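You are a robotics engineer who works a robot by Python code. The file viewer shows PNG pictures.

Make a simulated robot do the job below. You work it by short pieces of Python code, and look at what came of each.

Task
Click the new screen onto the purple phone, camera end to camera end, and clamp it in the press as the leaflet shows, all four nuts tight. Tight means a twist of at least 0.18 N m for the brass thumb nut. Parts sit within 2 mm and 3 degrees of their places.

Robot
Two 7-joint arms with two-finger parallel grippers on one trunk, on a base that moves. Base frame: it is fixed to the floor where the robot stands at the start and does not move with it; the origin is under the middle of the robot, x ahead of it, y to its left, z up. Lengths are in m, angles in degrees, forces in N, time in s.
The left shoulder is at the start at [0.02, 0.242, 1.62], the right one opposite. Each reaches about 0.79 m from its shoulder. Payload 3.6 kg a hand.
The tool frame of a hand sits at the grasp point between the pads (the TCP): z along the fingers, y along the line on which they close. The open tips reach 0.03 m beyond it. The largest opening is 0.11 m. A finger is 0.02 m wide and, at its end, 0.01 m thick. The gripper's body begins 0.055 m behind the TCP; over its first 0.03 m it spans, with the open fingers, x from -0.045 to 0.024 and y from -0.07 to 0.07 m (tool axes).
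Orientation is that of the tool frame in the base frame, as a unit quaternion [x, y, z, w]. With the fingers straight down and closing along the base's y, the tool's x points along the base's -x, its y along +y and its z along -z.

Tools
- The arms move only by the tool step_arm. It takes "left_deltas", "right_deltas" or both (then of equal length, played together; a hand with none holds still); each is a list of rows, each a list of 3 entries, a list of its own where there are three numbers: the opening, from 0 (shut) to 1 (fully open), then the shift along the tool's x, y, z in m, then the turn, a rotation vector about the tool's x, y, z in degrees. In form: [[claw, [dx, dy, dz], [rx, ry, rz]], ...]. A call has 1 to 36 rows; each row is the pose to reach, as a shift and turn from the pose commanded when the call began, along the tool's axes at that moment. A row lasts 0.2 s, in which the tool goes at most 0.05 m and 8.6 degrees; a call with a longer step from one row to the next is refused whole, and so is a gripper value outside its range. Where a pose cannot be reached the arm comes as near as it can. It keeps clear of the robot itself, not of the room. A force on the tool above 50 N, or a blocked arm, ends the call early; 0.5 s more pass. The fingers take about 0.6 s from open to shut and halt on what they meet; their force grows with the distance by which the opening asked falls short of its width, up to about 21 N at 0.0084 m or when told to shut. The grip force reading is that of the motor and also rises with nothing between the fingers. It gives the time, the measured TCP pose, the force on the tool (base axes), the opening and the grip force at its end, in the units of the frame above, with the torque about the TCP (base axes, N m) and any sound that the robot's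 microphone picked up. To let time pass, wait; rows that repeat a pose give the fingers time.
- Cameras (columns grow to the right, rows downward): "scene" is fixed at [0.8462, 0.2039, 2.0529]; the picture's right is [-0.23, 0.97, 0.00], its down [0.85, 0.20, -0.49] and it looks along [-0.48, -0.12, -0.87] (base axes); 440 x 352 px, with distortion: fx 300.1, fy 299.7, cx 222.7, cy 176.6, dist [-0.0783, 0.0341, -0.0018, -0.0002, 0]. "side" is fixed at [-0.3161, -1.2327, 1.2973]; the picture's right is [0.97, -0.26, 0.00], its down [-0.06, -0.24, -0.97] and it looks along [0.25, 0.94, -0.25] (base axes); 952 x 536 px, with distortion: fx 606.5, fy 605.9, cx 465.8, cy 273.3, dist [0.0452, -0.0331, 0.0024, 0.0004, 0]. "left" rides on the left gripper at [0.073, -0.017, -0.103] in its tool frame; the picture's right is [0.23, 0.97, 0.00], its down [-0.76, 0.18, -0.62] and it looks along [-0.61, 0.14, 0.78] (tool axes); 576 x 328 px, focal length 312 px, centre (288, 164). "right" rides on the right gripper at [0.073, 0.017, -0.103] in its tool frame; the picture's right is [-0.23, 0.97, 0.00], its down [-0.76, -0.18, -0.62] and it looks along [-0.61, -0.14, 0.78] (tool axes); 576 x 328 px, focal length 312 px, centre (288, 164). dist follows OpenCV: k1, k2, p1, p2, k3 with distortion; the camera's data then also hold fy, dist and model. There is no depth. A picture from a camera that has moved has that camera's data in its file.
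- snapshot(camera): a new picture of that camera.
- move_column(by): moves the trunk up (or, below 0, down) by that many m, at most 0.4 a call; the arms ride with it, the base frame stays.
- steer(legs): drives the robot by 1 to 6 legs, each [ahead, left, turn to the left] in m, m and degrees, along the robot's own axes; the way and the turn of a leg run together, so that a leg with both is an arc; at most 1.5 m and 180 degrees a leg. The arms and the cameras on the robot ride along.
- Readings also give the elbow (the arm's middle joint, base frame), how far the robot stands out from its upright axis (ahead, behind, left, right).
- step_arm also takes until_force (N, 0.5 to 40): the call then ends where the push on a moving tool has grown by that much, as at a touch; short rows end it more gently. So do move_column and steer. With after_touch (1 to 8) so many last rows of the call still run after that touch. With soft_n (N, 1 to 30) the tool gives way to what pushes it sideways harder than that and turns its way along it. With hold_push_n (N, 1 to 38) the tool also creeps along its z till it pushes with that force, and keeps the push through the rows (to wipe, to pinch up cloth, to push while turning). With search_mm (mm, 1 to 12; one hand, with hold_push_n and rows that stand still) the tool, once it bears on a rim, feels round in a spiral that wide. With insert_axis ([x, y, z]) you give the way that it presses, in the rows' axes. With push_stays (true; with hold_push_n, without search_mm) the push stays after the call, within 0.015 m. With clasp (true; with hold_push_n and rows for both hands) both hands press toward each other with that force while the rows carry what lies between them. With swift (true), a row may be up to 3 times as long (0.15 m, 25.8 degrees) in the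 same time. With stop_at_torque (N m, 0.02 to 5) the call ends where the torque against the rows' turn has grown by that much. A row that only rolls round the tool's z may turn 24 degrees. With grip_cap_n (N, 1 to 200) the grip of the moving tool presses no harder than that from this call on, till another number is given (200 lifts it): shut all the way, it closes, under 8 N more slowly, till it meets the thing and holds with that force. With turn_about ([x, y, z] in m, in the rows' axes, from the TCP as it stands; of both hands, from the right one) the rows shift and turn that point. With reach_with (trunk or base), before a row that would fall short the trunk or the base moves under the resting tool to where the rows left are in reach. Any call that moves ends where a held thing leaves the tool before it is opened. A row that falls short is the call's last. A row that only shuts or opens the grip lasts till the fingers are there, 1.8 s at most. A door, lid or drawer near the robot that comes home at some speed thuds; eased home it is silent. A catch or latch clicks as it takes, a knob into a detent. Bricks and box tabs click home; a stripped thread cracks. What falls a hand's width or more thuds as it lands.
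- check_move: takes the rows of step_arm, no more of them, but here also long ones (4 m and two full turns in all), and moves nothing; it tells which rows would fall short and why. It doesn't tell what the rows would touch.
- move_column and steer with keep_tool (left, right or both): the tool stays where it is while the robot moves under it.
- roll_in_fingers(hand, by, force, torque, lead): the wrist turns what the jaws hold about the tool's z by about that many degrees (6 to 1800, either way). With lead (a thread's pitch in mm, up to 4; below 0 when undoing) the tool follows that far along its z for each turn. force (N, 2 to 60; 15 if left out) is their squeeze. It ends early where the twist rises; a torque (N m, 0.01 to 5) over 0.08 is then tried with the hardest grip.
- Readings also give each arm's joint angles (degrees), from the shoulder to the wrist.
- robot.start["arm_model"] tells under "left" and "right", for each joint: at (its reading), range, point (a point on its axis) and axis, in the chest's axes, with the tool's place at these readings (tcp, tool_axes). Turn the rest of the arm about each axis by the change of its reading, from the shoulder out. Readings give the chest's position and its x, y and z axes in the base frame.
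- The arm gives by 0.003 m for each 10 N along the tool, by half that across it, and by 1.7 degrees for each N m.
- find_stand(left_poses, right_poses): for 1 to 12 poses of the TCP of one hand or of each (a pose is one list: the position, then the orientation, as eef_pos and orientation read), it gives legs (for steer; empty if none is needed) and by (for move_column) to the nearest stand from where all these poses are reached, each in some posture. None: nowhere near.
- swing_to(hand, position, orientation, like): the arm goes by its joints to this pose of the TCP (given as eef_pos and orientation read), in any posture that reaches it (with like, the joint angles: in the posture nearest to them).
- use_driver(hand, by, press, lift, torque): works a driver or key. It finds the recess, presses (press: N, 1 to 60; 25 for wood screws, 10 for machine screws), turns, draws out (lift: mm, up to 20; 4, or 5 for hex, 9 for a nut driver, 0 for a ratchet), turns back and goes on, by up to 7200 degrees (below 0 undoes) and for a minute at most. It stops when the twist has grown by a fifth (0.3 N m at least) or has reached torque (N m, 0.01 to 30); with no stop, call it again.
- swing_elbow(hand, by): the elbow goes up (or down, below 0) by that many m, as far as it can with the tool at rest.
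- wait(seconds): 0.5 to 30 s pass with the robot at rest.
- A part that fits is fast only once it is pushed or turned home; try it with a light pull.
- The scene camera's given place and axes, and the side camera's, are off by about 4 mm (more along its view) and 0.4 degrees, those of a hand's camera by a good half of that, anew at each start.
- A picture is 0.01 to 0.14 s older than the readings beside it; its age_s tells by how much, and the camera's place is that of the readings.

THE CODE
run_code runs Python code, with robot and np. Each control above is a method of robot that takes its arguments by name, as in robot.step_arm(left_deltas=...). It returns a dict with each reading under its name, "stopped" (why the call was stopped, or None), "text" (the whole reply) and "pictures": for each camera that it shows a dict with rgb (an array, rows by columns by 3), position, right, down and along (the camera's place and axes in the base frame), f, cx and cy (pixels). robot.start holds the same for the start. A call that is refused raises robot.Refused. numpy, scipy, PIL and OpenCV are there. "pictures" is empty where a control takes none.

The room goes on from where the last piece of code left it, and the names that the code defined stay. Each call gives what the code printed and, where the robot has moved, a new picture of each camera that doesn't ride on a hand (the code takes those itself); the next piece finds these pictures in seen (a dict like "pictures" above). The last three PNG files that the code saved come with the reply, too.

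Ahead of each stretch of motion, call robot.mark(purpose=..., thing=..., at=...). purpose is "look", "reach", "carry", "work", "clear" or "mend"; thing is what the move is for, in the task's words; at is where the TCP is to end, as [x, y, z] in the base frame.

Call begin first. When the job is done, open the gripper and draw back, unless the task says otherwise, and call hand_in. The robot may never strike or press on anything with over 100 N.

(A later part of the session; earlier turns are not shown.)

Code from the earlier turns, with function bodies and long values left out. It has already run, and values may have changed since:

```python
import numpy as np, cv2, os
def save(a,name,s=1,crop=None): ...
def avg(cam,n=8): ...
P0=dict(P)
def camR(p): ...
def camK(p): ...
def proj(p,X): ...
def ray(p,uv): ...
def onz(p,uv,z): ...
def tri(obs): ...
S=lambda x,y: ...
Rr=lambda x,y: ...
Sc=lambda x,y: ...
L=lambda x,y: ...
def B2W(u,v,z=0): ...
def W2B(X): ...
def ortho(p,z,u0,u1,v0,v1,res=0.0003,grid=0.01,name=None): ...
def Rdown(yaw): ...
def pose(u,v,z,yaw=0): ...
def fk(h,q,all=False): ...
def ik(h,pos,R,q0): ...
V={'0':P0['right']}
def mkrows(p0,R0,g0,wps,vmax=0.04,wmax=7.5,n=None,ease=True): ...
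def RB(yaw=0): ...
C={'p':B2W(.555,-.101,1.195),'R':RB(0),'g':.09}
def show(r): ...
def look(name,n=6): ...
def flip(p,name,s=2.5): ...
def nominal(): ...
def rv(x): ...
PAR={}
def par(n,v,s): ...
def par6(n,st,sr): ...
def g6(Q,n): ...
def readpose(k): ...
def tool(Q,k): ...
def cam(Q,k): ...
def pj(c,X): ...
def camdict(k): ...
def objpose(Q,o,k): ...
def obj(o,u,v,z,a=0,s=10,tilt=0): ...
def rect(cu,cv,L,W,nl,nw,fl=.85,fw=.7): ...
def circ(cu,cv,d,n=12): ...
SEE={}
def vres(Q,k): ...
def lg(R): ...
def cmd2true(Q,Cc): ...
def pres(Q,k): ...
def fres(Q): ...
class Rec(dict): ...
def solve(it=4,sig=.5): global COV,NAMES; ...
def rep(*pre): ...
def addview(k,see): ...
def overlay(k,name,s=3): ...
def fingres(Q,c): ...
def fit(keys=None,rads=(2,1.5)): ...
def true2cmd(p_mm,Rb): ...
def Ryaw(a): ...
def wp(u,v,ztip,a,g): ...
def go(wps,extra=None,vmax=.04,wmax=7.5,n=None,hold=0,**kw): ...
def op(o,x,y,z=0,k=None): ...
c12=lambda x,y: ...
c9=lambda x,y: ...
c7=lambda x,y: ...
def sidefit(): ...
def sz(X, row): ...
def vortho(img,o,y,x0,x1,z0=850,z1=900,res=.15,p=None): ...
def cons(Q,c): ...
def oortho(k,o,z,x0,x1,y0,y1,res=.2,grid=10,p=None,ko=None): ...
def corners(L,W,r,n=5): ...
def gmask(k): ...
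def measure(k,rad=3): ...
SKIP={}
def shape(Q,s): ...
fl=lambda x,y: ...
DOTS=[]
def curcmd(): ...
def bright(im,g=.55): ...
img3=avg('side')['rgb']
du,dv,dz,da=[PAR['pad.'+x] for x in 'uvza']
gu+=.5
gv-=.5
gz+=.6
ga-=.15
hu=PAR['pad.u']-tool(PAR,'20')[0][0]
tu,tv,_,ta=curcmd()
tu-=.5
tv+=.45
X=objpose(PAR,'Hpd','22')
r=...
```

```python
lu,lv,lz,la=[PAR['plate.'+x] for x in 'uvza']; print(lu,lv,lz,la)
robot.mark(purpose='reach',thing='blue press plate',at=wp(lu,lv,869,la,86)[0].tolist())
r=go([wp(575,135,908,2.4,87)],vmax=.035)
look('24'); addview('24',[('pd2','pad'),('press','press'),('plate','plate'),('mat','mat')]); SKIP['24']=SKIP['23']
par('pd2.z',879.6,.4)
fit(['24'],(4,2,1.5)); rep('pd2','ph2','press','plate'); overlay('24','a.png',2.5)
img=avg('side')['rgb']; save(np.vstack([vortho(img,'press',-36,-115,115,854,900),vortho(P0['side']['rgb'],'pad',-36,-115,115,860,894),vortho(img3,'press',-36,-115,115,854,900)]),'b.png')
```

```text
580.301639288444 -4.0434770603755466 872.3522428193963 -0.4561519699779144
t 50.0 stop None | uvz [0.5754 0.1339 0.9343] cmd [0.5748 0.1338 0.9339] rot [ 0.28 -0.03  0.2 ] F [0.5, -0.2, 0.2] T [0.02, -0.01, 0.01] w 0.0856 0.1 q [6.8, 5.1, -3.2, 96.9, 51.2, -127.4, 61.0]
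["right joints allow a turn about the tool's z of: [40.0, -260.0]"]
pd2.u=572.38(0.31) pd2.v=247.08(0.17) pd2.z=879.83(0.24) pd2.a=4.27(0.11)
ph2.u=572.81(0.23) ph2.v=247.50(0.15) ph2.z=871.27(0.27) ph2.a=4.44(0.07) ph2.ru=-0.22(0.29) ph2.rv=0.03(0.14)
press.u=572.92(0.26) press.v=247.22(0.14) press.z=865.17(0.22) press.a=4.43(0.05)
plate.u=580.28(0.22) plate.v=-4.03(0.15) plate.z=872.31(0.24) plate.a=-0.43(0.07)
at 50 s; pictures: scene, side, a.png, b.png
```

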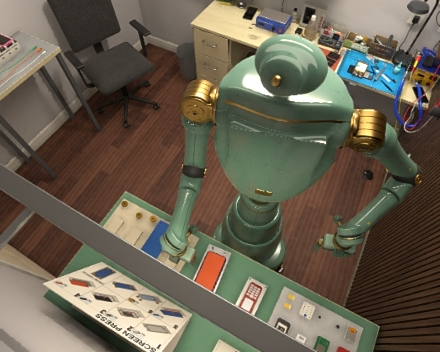

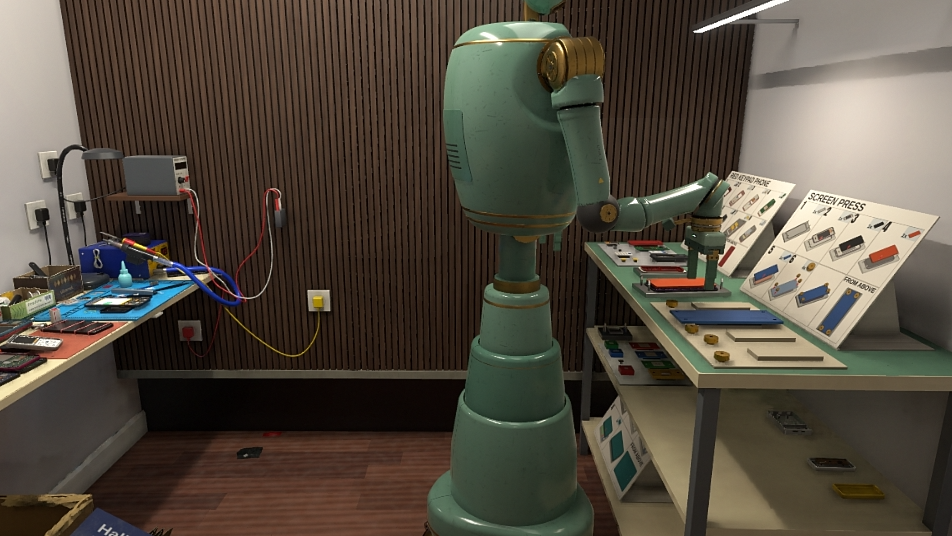

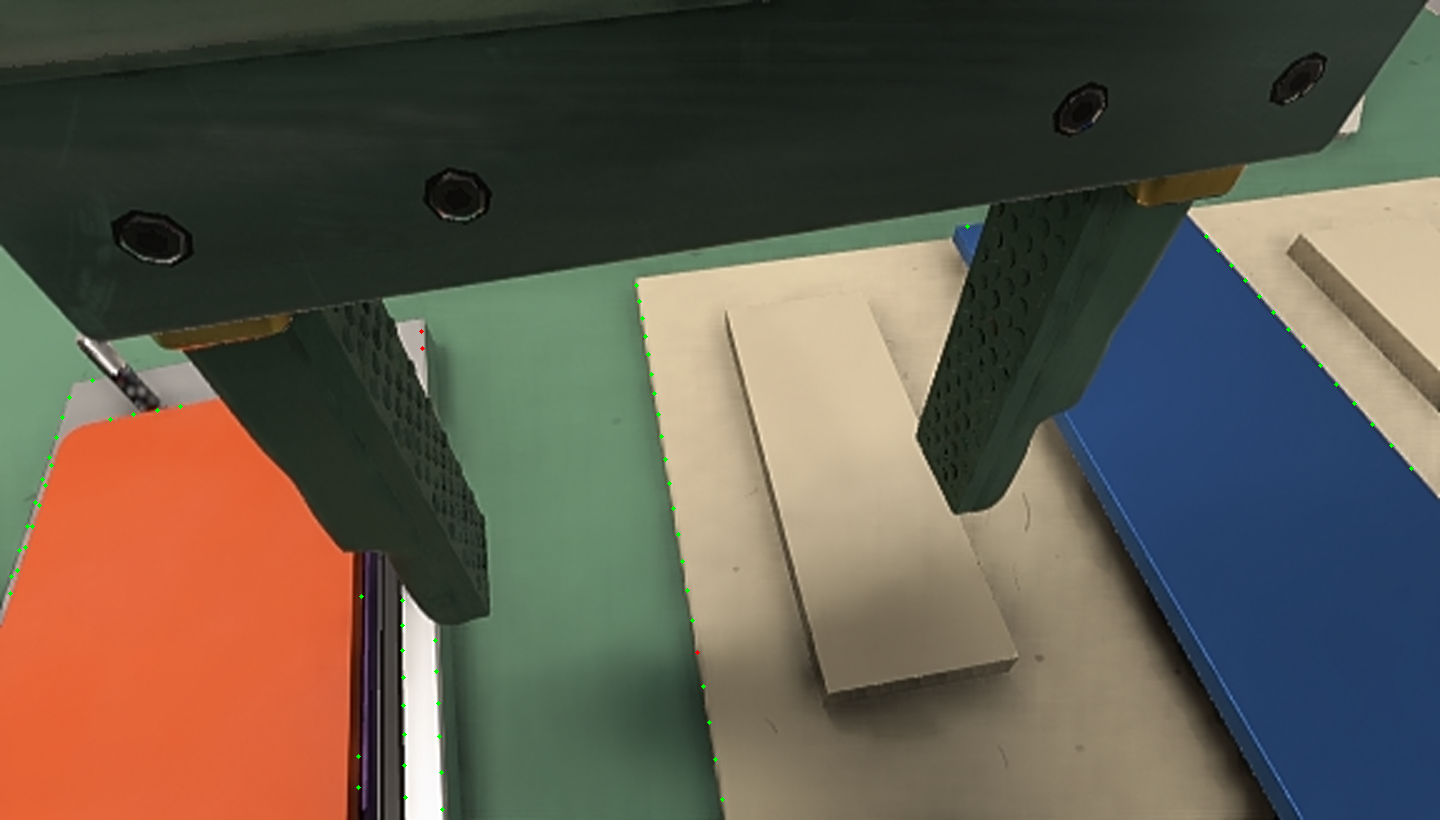

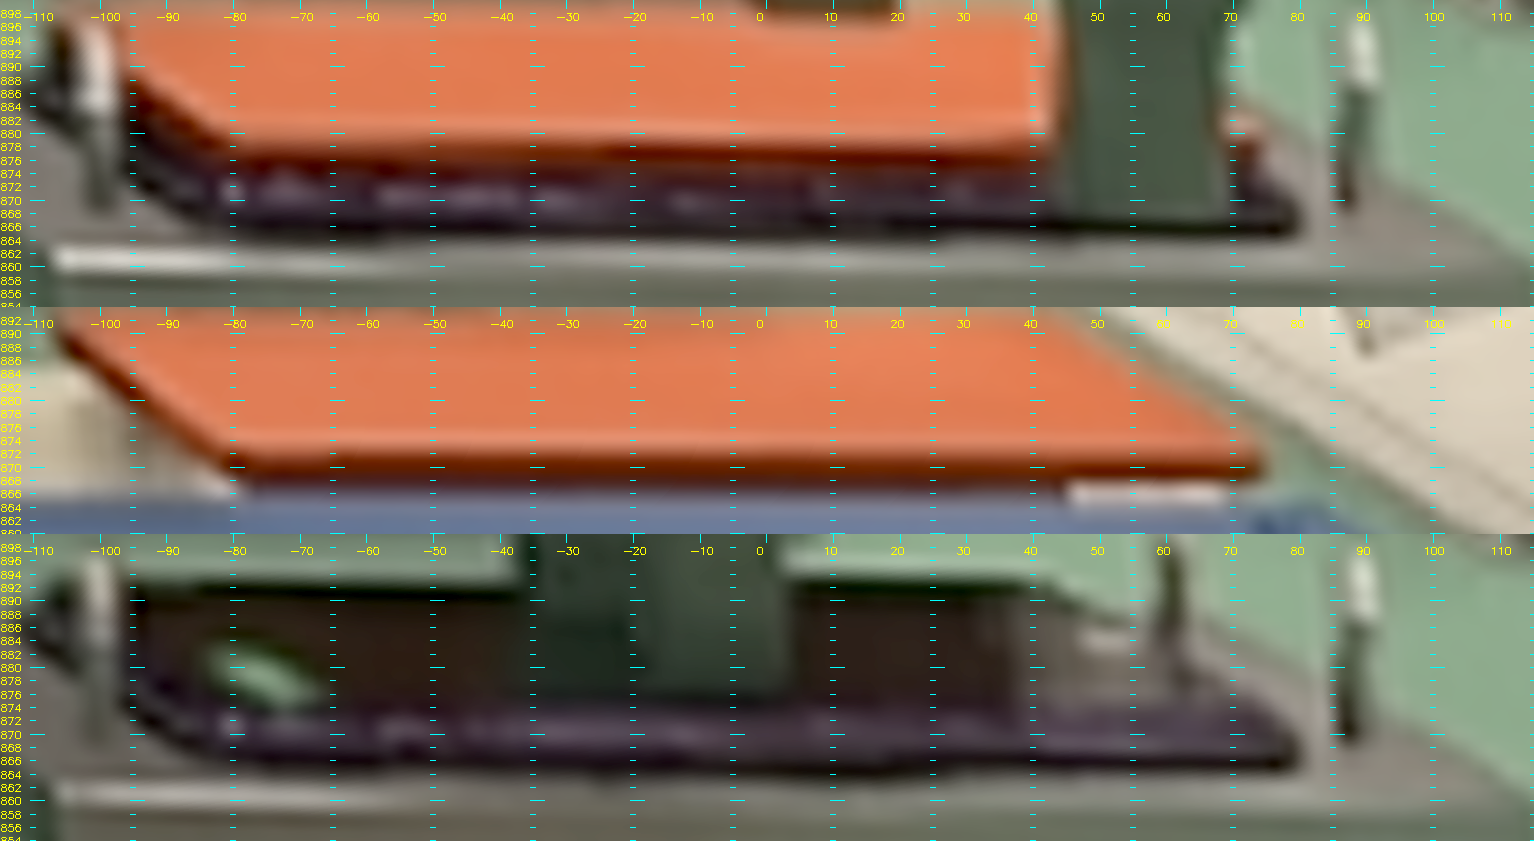

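```python
lu,lv,lz,la=[PAR['plate.'+x] for x in 'uvza']
gu,gv,_=op('plate',26,0)
r=go([wp(gu-4,gv+14,900,la,86),wp(gu,gv,886,la,86)],extra=[wp(gu,gv,z_,la,86) for z_ in (875,869,869)]+[wp(gu,gv,869,la,0)],vmax=.035,grip_cap_n=200)
if 0.073<r['right_grip_width']<0.080 and r['right_grip_force']>15:
    X=op('press',26,0)
    robot.mark(purpose='carry',thing='blue press plate',at=wp(X[0],X[1],881.5,4.4,0)[0].tolist())
    r=go([wp(gu,gv,889,la,0)],n=2)
look('25'); obj('Hpl',-26,0,-22.7,0,3,tilt=1.5); addview('25',[('Hpl','plate'),('mat','mat')])
fit(['25'],(5,3,2,1.5)); rep('Hpl'); overlay('25','a.png',2.5)
img=avg('side')['rgb']; save(vortho(img,'plate',-38.6,-115,115,854,900),'b.png')
```

```text
t 52.9 stop None | uvz [ 0.6066 -0.0048  0.8949] cmd [ 0.6061 -0.0053  0.8947] rot [0.08 0.09 0.16] F [0.1, 0.4, 1.0] T [-0.06, -0.12, 0.04] w 0.0777 21.5 q [7.1, 18.8, 5.8, 82.7, 53.8, -110.4, 42.6]
['right_mean force: [-0.22, 0.04, 0.17]', "right joints allow a turn about the tool's z of: [160.0, -230.0]"]
t 53.8 stop None | uvz [ 0.6066 -0.0058  0.9137] cmd [ 0.6061 -0.0053  0.9147] rot [ 0.06 -0.02  0.15] F [-1.2, -0.1, -2.8] T [-0.03, -0.04, -0.01] w 0.0777 21.1 q [6.7, 18.5, 7.3, 86.8, 56.4, -116.0, 45.5]
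["right joints allow a turn about the tool's z of: [150.0, -230.0]"]
Hpl.u=-26.11(0.54) Hpl.v=-0.05(0.13) Hpl.z=-22.18(0.41) Hpl.a=-0.32(0.08) Hpl.ru=0.12(0.41) Hpl.rv=-0.00(0.21)
at 54 s; pictures: scene, side, a.png, b.png
```

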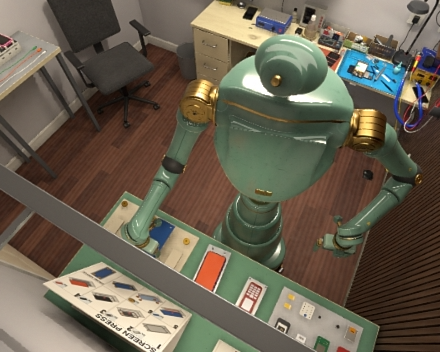

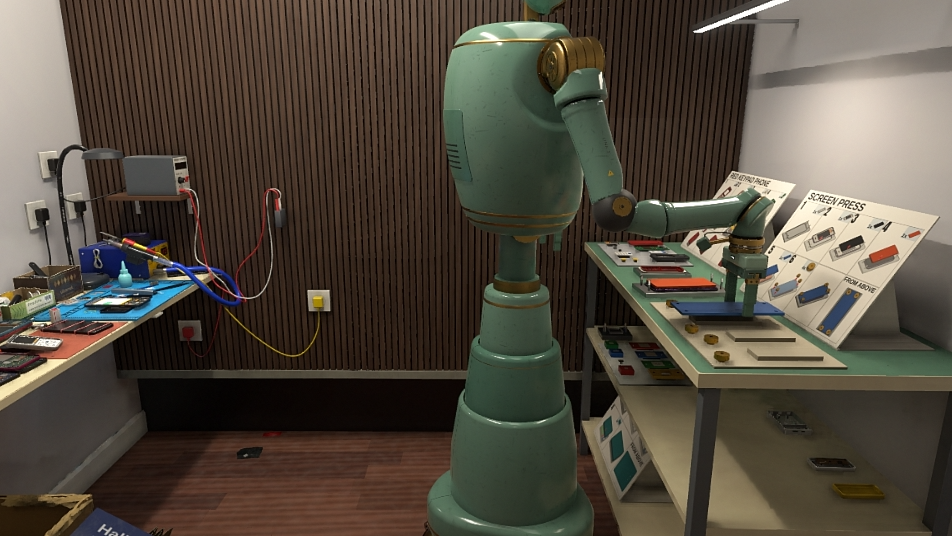

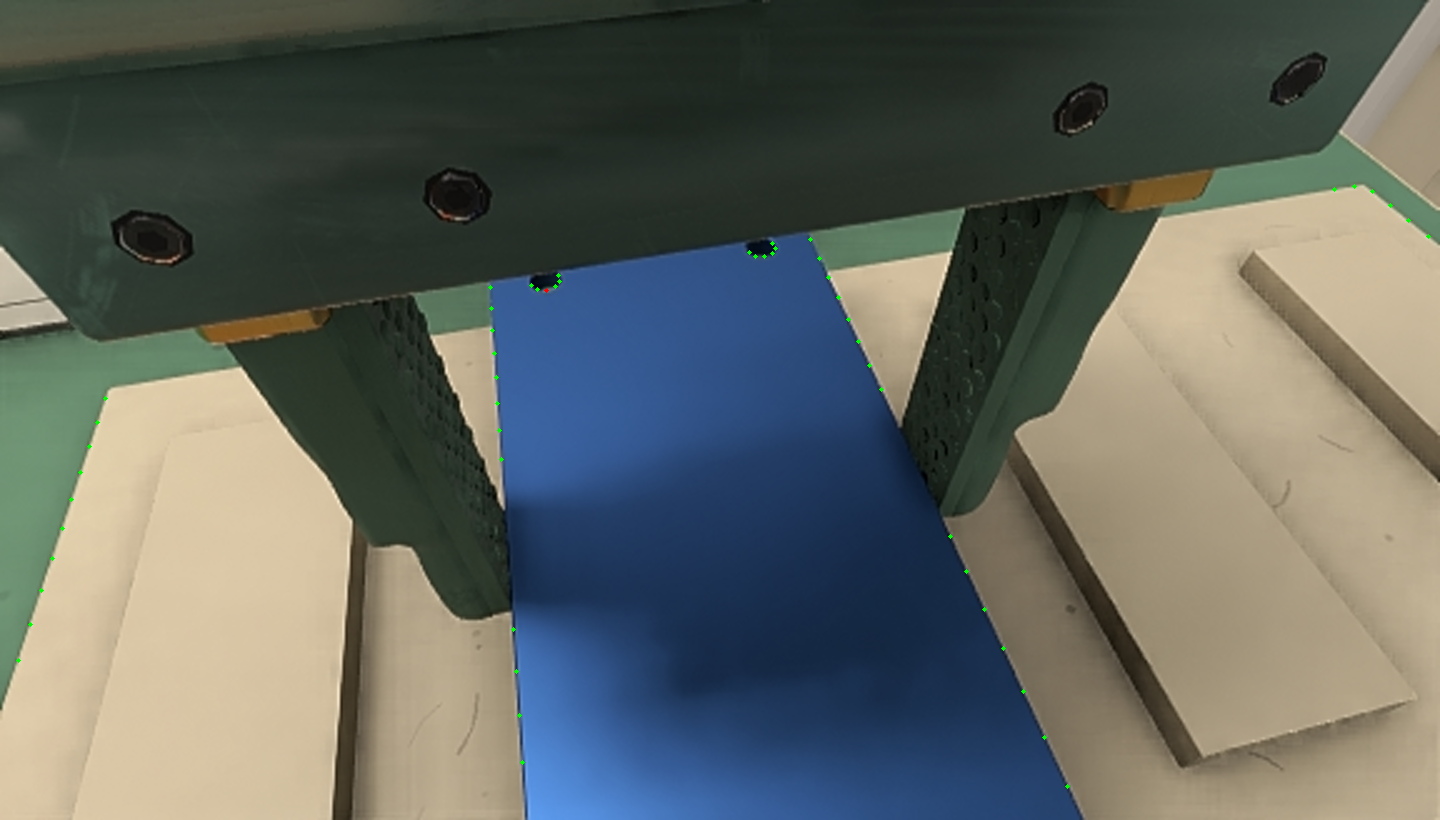

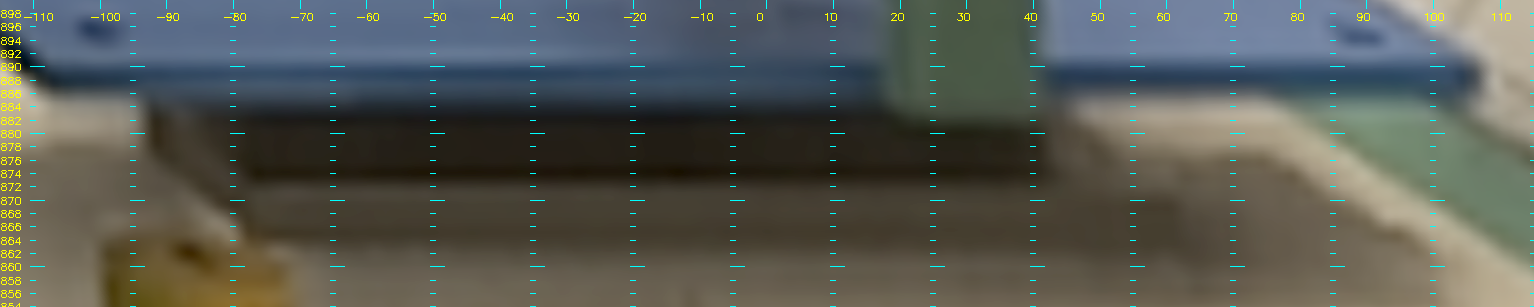

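```python
def studcrop(k,a,b,h=30,s=10,w=24,hh=30,du=0,dv=0,zs=None):
    c=cam(PAR,k); X=lambda z,x=0,y=0: op('press',a*PAR['hole_u']+x+du,b*PAR['hole_v']+y+dv,z)
    m=np.int32(pj(c,X(h/2))); M=np.array([[s,0,-(m[0]-w)*s+s/2-.5],[0,s,-(m[1]-hh)*s+s/2-.5]],float)
    im=cv2.warpAffine(V[k]['rgb'],M,(2*w*s,2*hh*s),flags=cv2.INTER_CUBIC)
    for z in (zs or (0,h/2,h)):
        for t in np.arange(16)*np.pi/8:
            q=(pj(c,X(z,2.5*np.cos(t),2.5*np.sin(t)))-m+[w,hh])*s; cv2.circle(im,tuple(np.int32(q)),1,(255,0,0),-1)
    return im[::-1,::-1]
save(np.vstack([np.hstack([studcrop('10',1,1),studcrop('10',1,-1),studcrop('1',1,-1)]),np.hstack([studcrop('2',1,-1),studcrop('24',1,1),studcrop('19',1,-1,h=10)])]),'a.png')
```

```text
at 54 s; pictures: a.png
```

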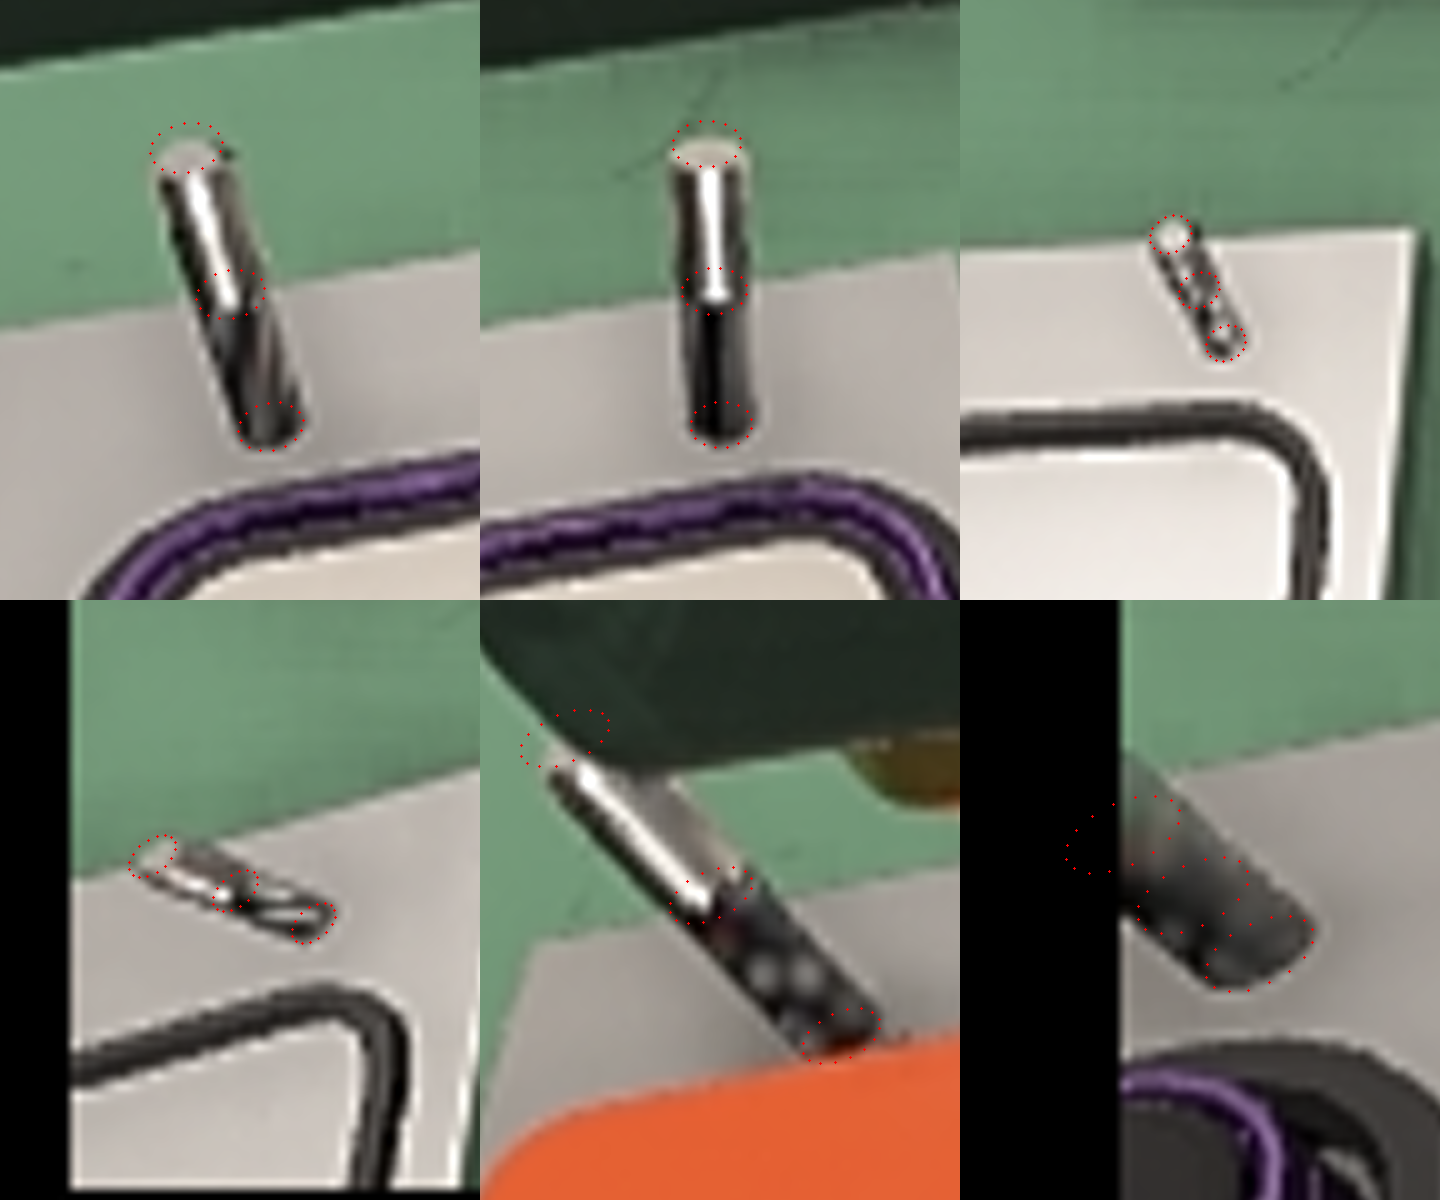

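```python
ta=PAR['press.a']-PAR['Hpl.a']
tu,tv,_=op('press',0,0)-rv([0,0,ta])@np.array([-26.2,PAR['Hpl.v'],0])
r=go([wp(gu,gv+8,905,la,0),wp(gu-2,gv+60,916,la+1,0),wp(tu,tv-12,914,ta,0),wp(tu,tv,906,ta,0)],extra=[wp(tu,tv,z_,ta,0) for z_ in (900,900)],vmax=.033)
look('26'); addview('26',[('Hpl','plate'),('press','press'),('mat','mat')]+DOTS); SKIP['26']=SKIP['23']
par('Hpl.u',-26.2,.4)
def plate_err(k):
    t,R=objpose(PAR,'Hpl',k); tp,Rp=objpose(PAR,'press',k)
    for a,b in((1,1),(1,-1),(-1,1),(-1,-1)):
        h=np.array([a*PAR['hole_u'],b*PAR['hole_v'],0]); print(a,b,(Rp.T@(t+R@(h-[0,0,5])-tp)-h).round(2))
    print(tool(PAR,k)[0],cmd2true(PAR,C)[0])
fit(['26'],(4,2,1.5)); rep('Hpl','press'); plate_err('26'); overlay('26','a.png',2.5)
img=avg('side')['rgb']; save(np.vstack([vortho(img,'press',y,-115,115,870,912) for y in (-38.6,-26)]),'b.png')
```

```text
t 56.3 stop None | uvz [0.5985 0.2501 0.9256] cmd [0.5989 0.2484 0.926 ] rot [-0.16  0.   -0.3 ] F [-0.8, 0.1, -2.6] T [0.01, -0.04, 0.0] w 0.0777 21.0 q [18.5, -2.7, -15.0, 79.6, 42.7, -119.9, 66.1]
["right joints allow a turn about the tool's z of: [30.0, -260.0]"]
Hpl.u=-26.20(0.30) Hpl.v=-0.09(0.11) Hpl.z=-22.23(0.33) Hpl.a=-0.31(0.07) Hpl.ru=0.17(0.29) Hpl.rv=-0.08(0.15)
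press.u=572.90(0.25) press.v=247.23(0.14) press.z=865.21(0.21) press.a=4.42(0.05)
1 1 [-1.03 -0.34 33.39]
1 -1 [-1.18 -0.34 33.41]
-1 1 [-1.03  0.2  33.41]
-1 -1 [-1.17  0.2  33.43]
[597.9379 249.3267 925.8147] [598.9687 249.4268 925.9534]
at 56 s; pictures: scene, side, a.png, b.png
```

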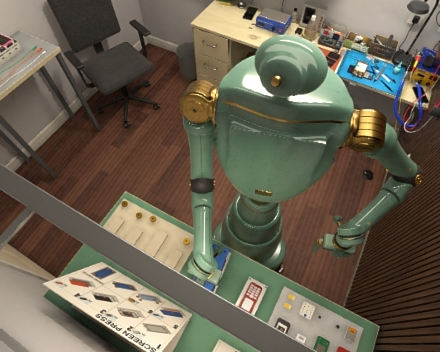

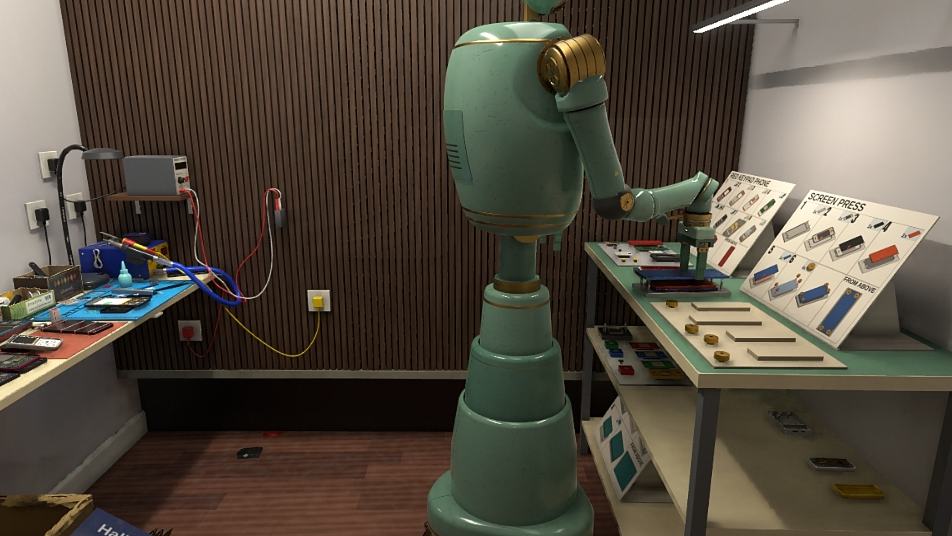

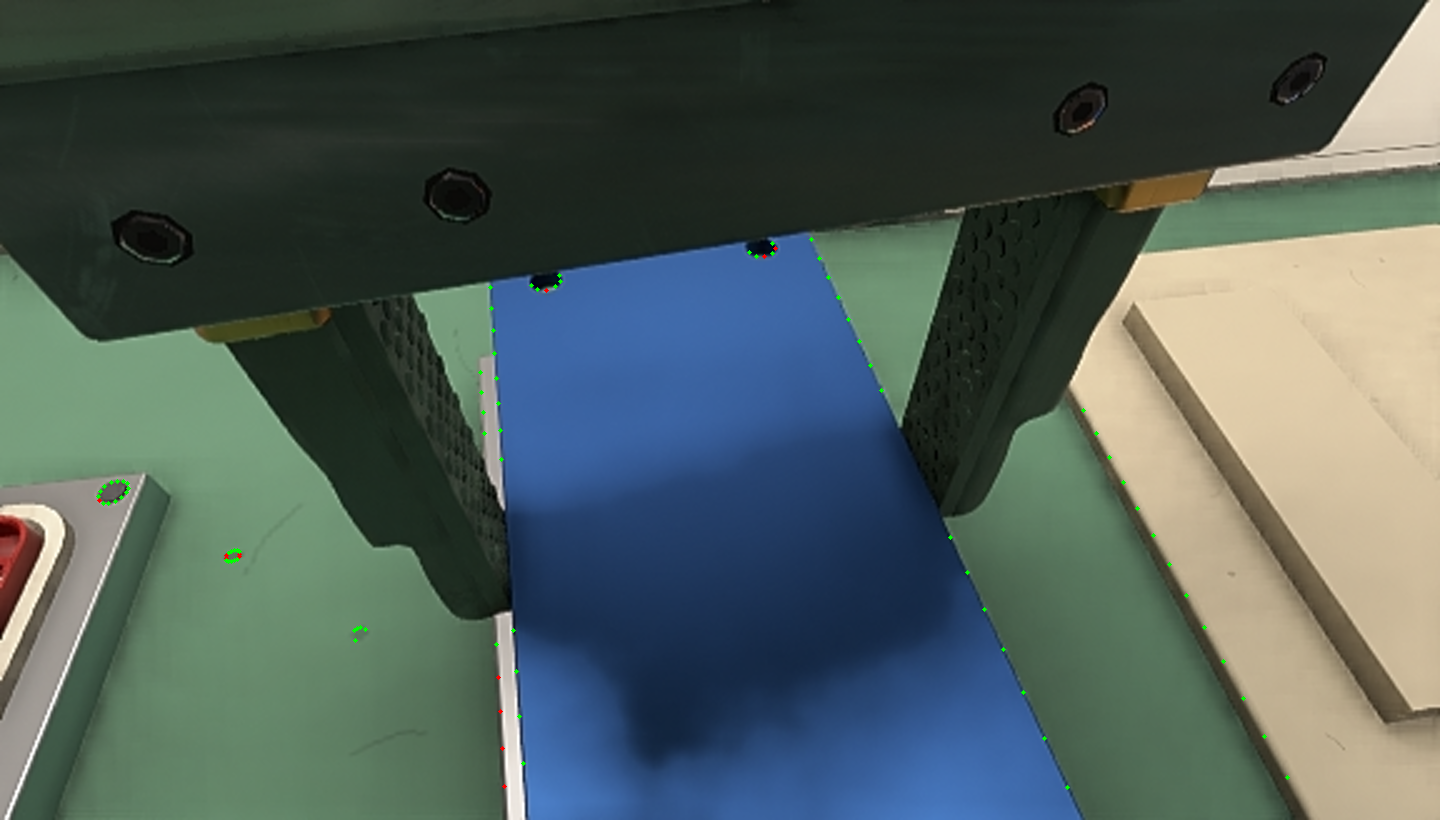

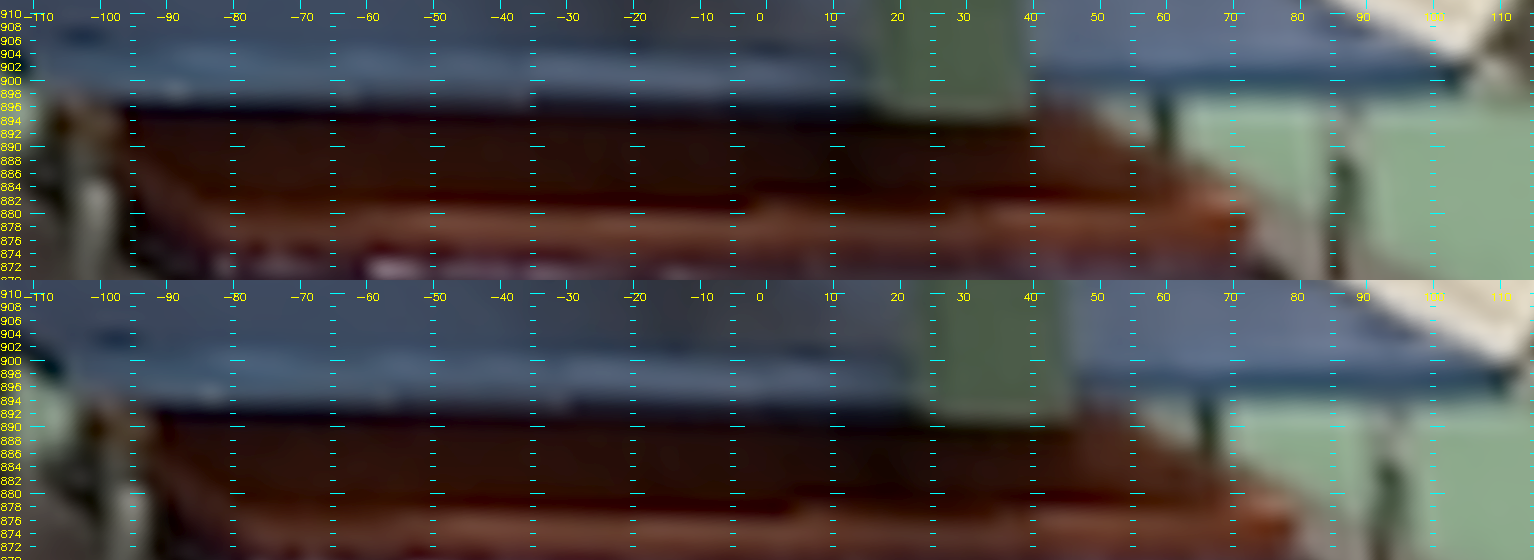

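```python
tu,tv,_,ta=curcmd(); tu+=.75; tv+=.1; ta+=.1
r=go([wp(tu,tv,898,ta,0)],n=1,extra=[wp(tu,tv,z_,ta,0) for z_ in (896.5,895,893.5)],hold=1)
look('27'); V['27']['C']=None; addview('27',SEE['26']); SKIP['27']=SKIP['23']
fit(['27'],(4,2,1.5)); plate_err('27'); overlay('27','a.png',2.5)
```

```text
t 57.4 stop None | uvz [0.6006 0.2489 0.9196] cmd [0.5996 0.2485 0.9195] rot [-0.26  0.13 -0.05] F [-0.8, -0.2, -1.3] T [-0.01, -0.02, 0.0] w 0.0777 20.9 q [19.0, -2.2, -15.7, 77.9, 42.2, -117.8, 64.9]
["right joints allow a turn about the tool's z of: [30.0, -260.0]"]
1 1 [ 0.43 -0.04 27.19]
1 -1 [ 0.57 -0.04 27.19]
-1 1 [ 0.43 -0.57 27.29]
-1 -1 [ 0.57 -0.57 27.28]
[599.5951 249.3773 919.6618] [599.7445 249.5032 919.505 ]
at 57 s; pictures: scene, side, a.png
```

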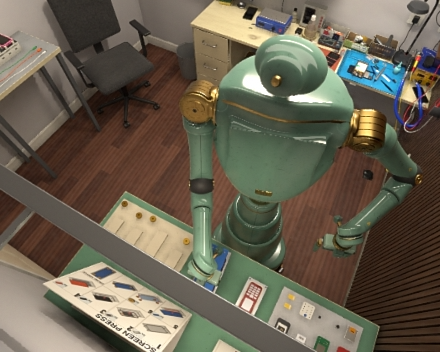

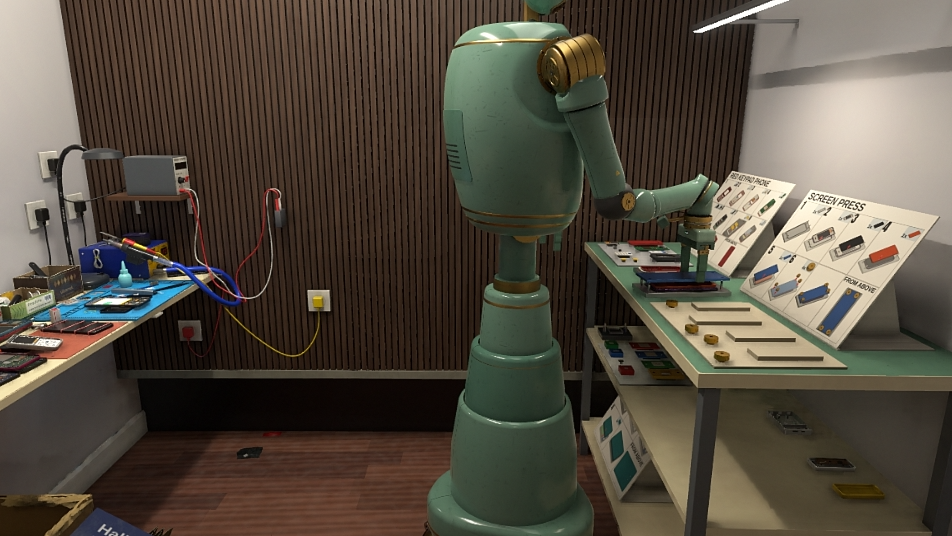

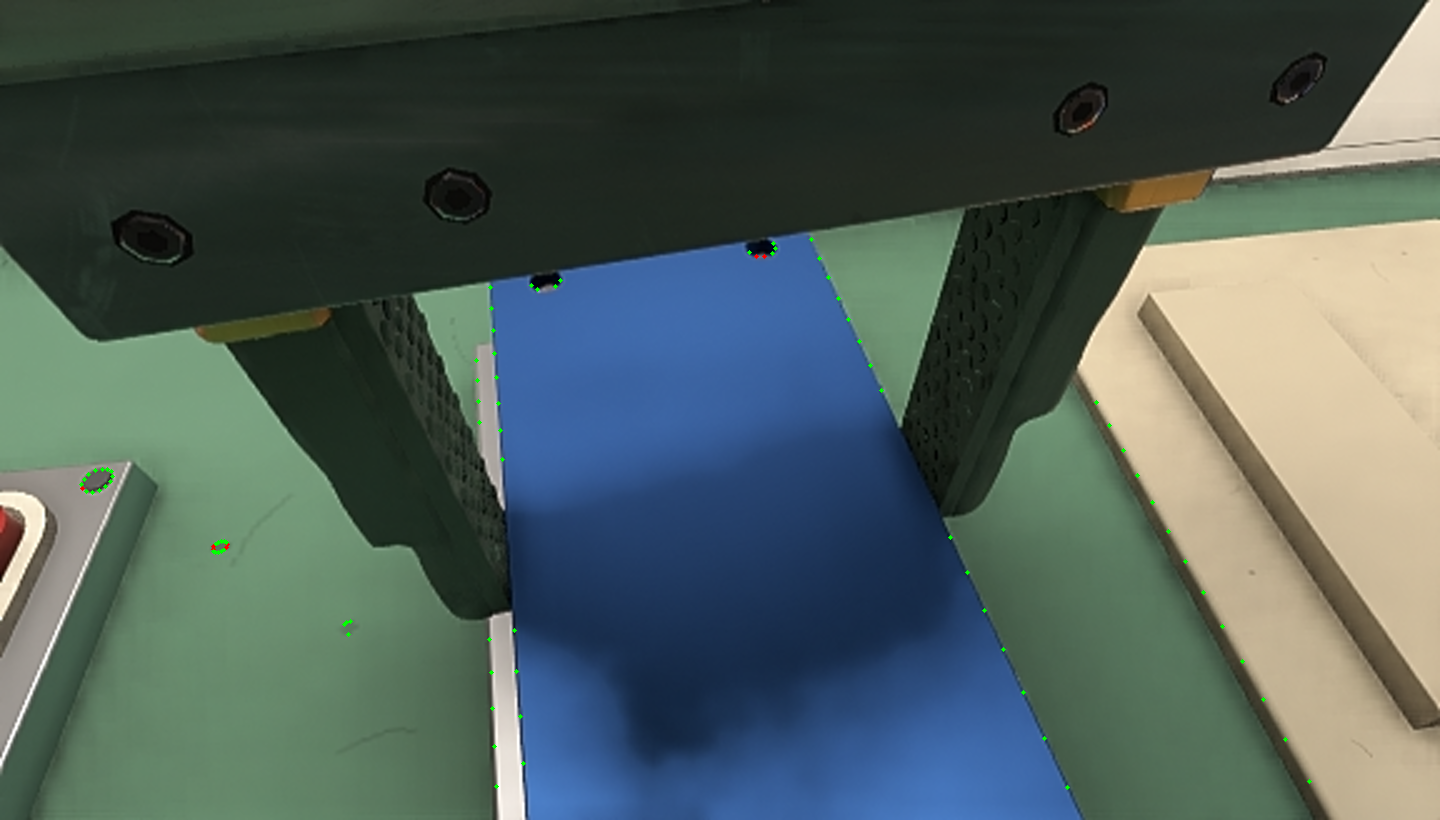

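```python
tu-=.45; tv+=.15; ta-=.08
r=go([wp(tu,tv,890,ta,0)],n=1,extra=[wp(tu,tv,z_,ta,0) for z_ in (886,882.5,880.3)],hold=2)
look('28'); V['28']['C']=None; addview('28',SEE['26']); SKIP['28']=SKIP['27']=SKIP['23']+[('Hpl',j) for j in (1,2,3,4)]
fit(['27','28'],(4,2,1.5)); plate_err('28'); overlay('28','a.png',2.5)
img=avg('side')['rgb']; save(np.vstack([vortho(img,'press',y,-115,115,860,902) for y in (-38.6,)]),'b.png')
rep('n1','n2','n3','n4')
```

```text
t 58.7 stop None | uvz [0.6    0.2502 0.9088] cmd [0.5991 0.2486 0.9063] rot [-0.15  0.12  0.26] F [1.3, -1.7, 3.1] T [0.09, -0.04, -0.03] w 0.0777 20.4 q [19.1, -1.7, -16.6, 75.8, 41.2, -114.3, 63.7]
['right_mean force: [-0.16, -2.33, 2.77]', "right joints allow a turn about the tool's z of: [30.0, -260.0]"]
1 1 [-0.39  0.41 15.61]
1 -1 [-0.17  0.42 15.61]
-1 1 [-0.38 -0.39 15.63]
-1 -1 [-0.17 -0.39 15.64]
[598.7583 249.6613 908.1201] [599.2757 249.701  906.3151]
n1.u=501.94(0.45) n1.v=104.32(0.65) n1.z=871.02(0.76) n1.a=-0.00(5.00)
n2.u=483.26(0.42) n2.v=-72.45(0.37) n2.z=871.03(0.76) n2.a=-0.03(5.00)
n3.u=497.73(0.43) n3.v=-135.52(0.24) n3.z=871.02(0.75) n3.a=0.01(5.00)
n4.u=481.44(0.43) n4.v=-223.68(0.29) n4.z=871.02(0.74) n4.a=0.04(5.00)
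at 59 s; pictures: scene, side, a.png, b.png
```

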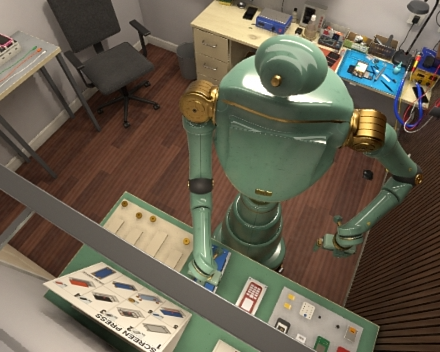

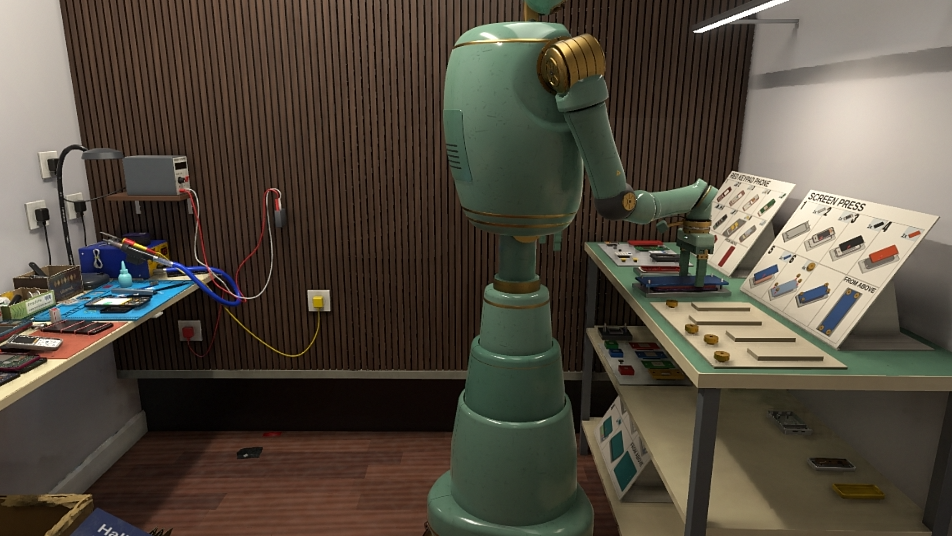

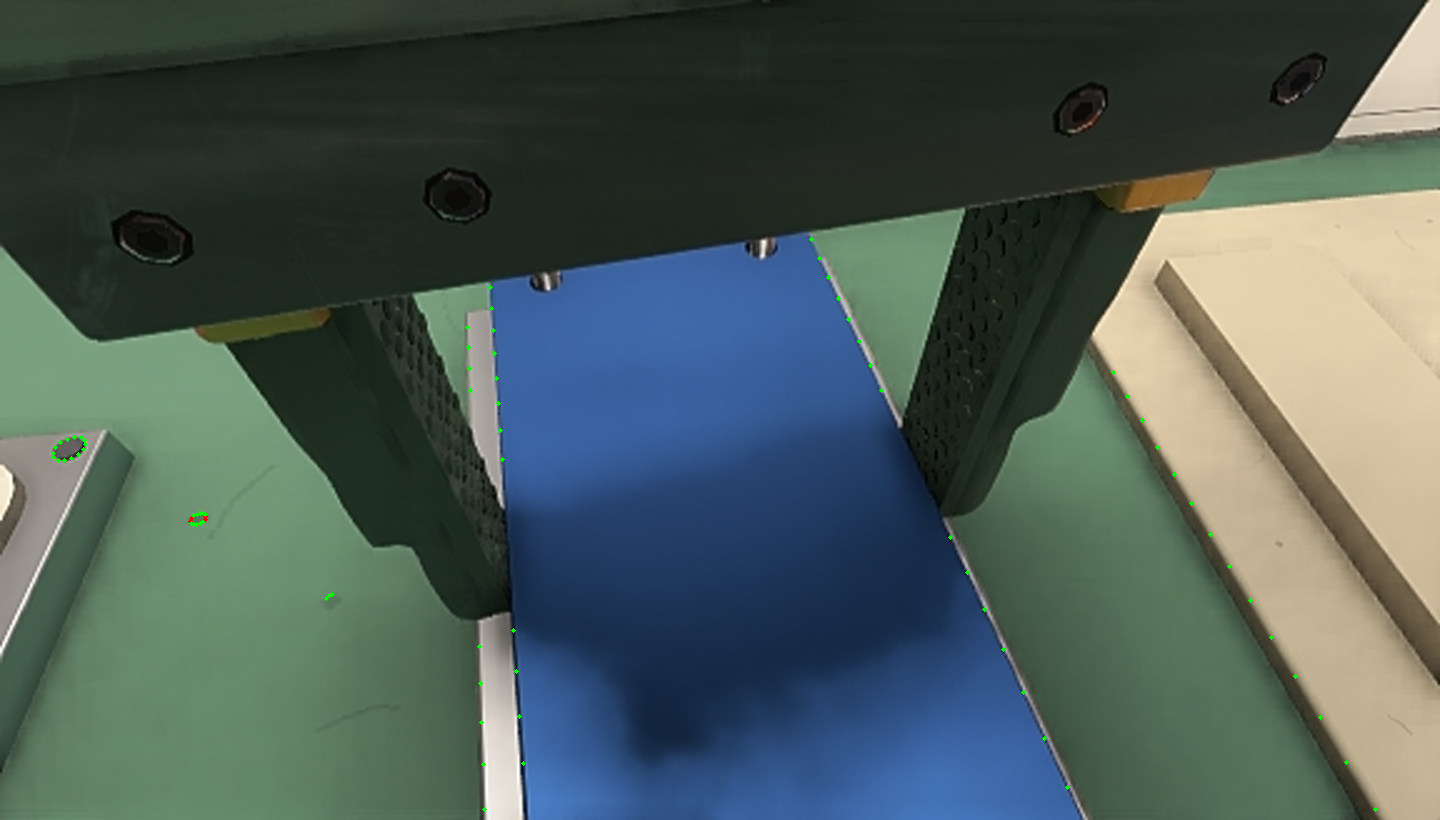

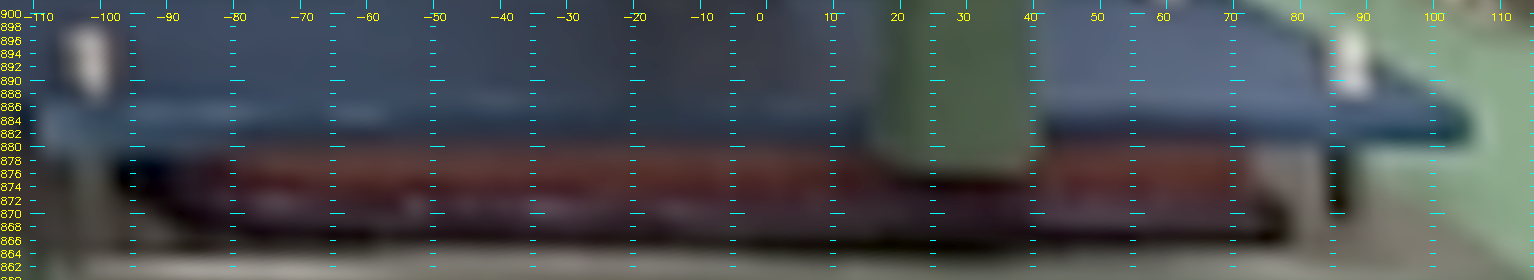

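```python
robot.mark(purpose='clear',thing='blue press plate',at=wp(tu,tv,908,ta,0)[0].tolist())
r=go([wp(tu,tv,881.5,ta-.1,85)],n=1,extra=[wp(tu,tv,882,ta-.1,86),wp(tu,tv,886,ta,86),wp(tu-1,tv-1,900,ta,86),wp(tu-8,tv-10,914,ta+3,86)])
look('29'); obj('pl2',PAR['press.u'],PAR['press.v'],885.6,4.5,1); addview('29',[('pl2','plate'),('press','press'),('mat','mat')]+DOTS); SKIP['29']=SKIP['23']+[('pl2',j) for j in (1,2,3,4)]+[('press',4),('press',8)]
nu,nv,nz=[PAR['n1.'+x] for x in 'uvz']
robot.mark(purpose='reach',thing='brass thumb nut',at=wp(nu,nv,865,90,0)[0].tolist())
r=go([wp(nu+8,nv+14,908,80,42),wp(nu,nv,888,90,40)],wmax=8.3)
look('30'); addview('30',[('n1','nut'),('mat','mat'),('press','press')]); SKIP['30']=SKIP['29']
fit(['29','30'],(4,2,1.5)); rep('pl2','press','n1',''); print(tool(PAR,'30')[0],cmd2true(PAR,C)[0]); overlay('29','a.png',2.5); overlay('30','b.png',2.5)
```

```text
t 60.4 stop None | uvz [0.5901 0.2392 0.9404] cmd [0.5912 0.2386 0.94  ] rot [ 0.07 -0.13 -0.1 ] F [0.2, -0.7, -0.8] T [-0.03, 0.02, 0.01] w 0.0854 0.0 q [16.1, -2.7, -13.3, 85.8, 44.9, -125.2, 64.4]
["right joints allow a turn about the tool's z of: [20.0, -260.0]"]
t 63.0 stop None | uvz [0.501  0.1065 0.913 ] cmd [0.5018 0.1033 0.9139] rot [-0.18  0.17 -0.18] F [-0.1, 0.1, -0.5] T [-0.01, 0.05, 0.03] w 0.0409 0.1 q [-2.1, 30.4, -23.8, 108.1, 62.2, -111.3, -10.0]
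["right joints allow a turn about the tool's z of: [130.0, -170.0]"]
pl2.u=572.91(0.43) pl2.v=247.60(0.16) pl2.z=885.52(0.38) pl2.a=4.52(0.10)
press.u=572.91(0.24) press.v=247.29(0.13) press.z=865.23(0.20) press.a=4.41(0.05)
n1.u=501.73(0.26) n1.v=104.42(0.38) n1.z=871.24(0.56) n1.a=0.08(5.00)
bat_c=1.92(0.09) bat_L=91.71(0.12) bat_W=55.90(0.07) mid_L=153.13(0.19) mid_W=67.15(0.08) ring_c=71.50(4.00) ring_d=7.50(4.00) slot_c=-61.97(0.14) slot_L=3.79(0.22) slot_W=19.77(0.30) ph_L=160.43(0.29) ph_W=74.32(0.14) sc_L=156.77(0.20) sc_W=71.02(0.11) sr_c=-71.39(0.13) sr_d=8.43(0.08) pl_L=215.32(0.37) pl_W=77.37(0.15) hole_u=94.97(0.14) hole_v=25.98(0.07) hole_d=6.86(0.10) pd_L=156.97(0.25) pd_W=71.68(0.11) mat_L=239.06(0.37) mat_W=388.74(0.19) pr_L=220.17(0.39) pr_W=97.98(0.09) ni_L=162.81(0.29) ni_W=76.83(0.14) no_t=3.43(0.08) nut_d=26.35(0.20) nh_d=5.91(0.16) rim_h=-0.29(0.20) pl_t=5.00(1.00) pd_t=5.68(0.14) nest_h=4.44(0.12) sc_t=2.07(0.22) f_w=9.80(0.07) f_z=26.00(0.01) ni_r=11.24(0.24) pd_r=6.00(3.00) sc_r=7.50(2.00) dot0=6.58(0.06) dot1=3.19(0.06) dot2=3.17(0.08) dot3=3.94(1.46)
[501.5528 104.2666 913.1737] [501.8584 104.3243 913.9248]
at 63 s; pictures: scene, side, a.png, b.png
```

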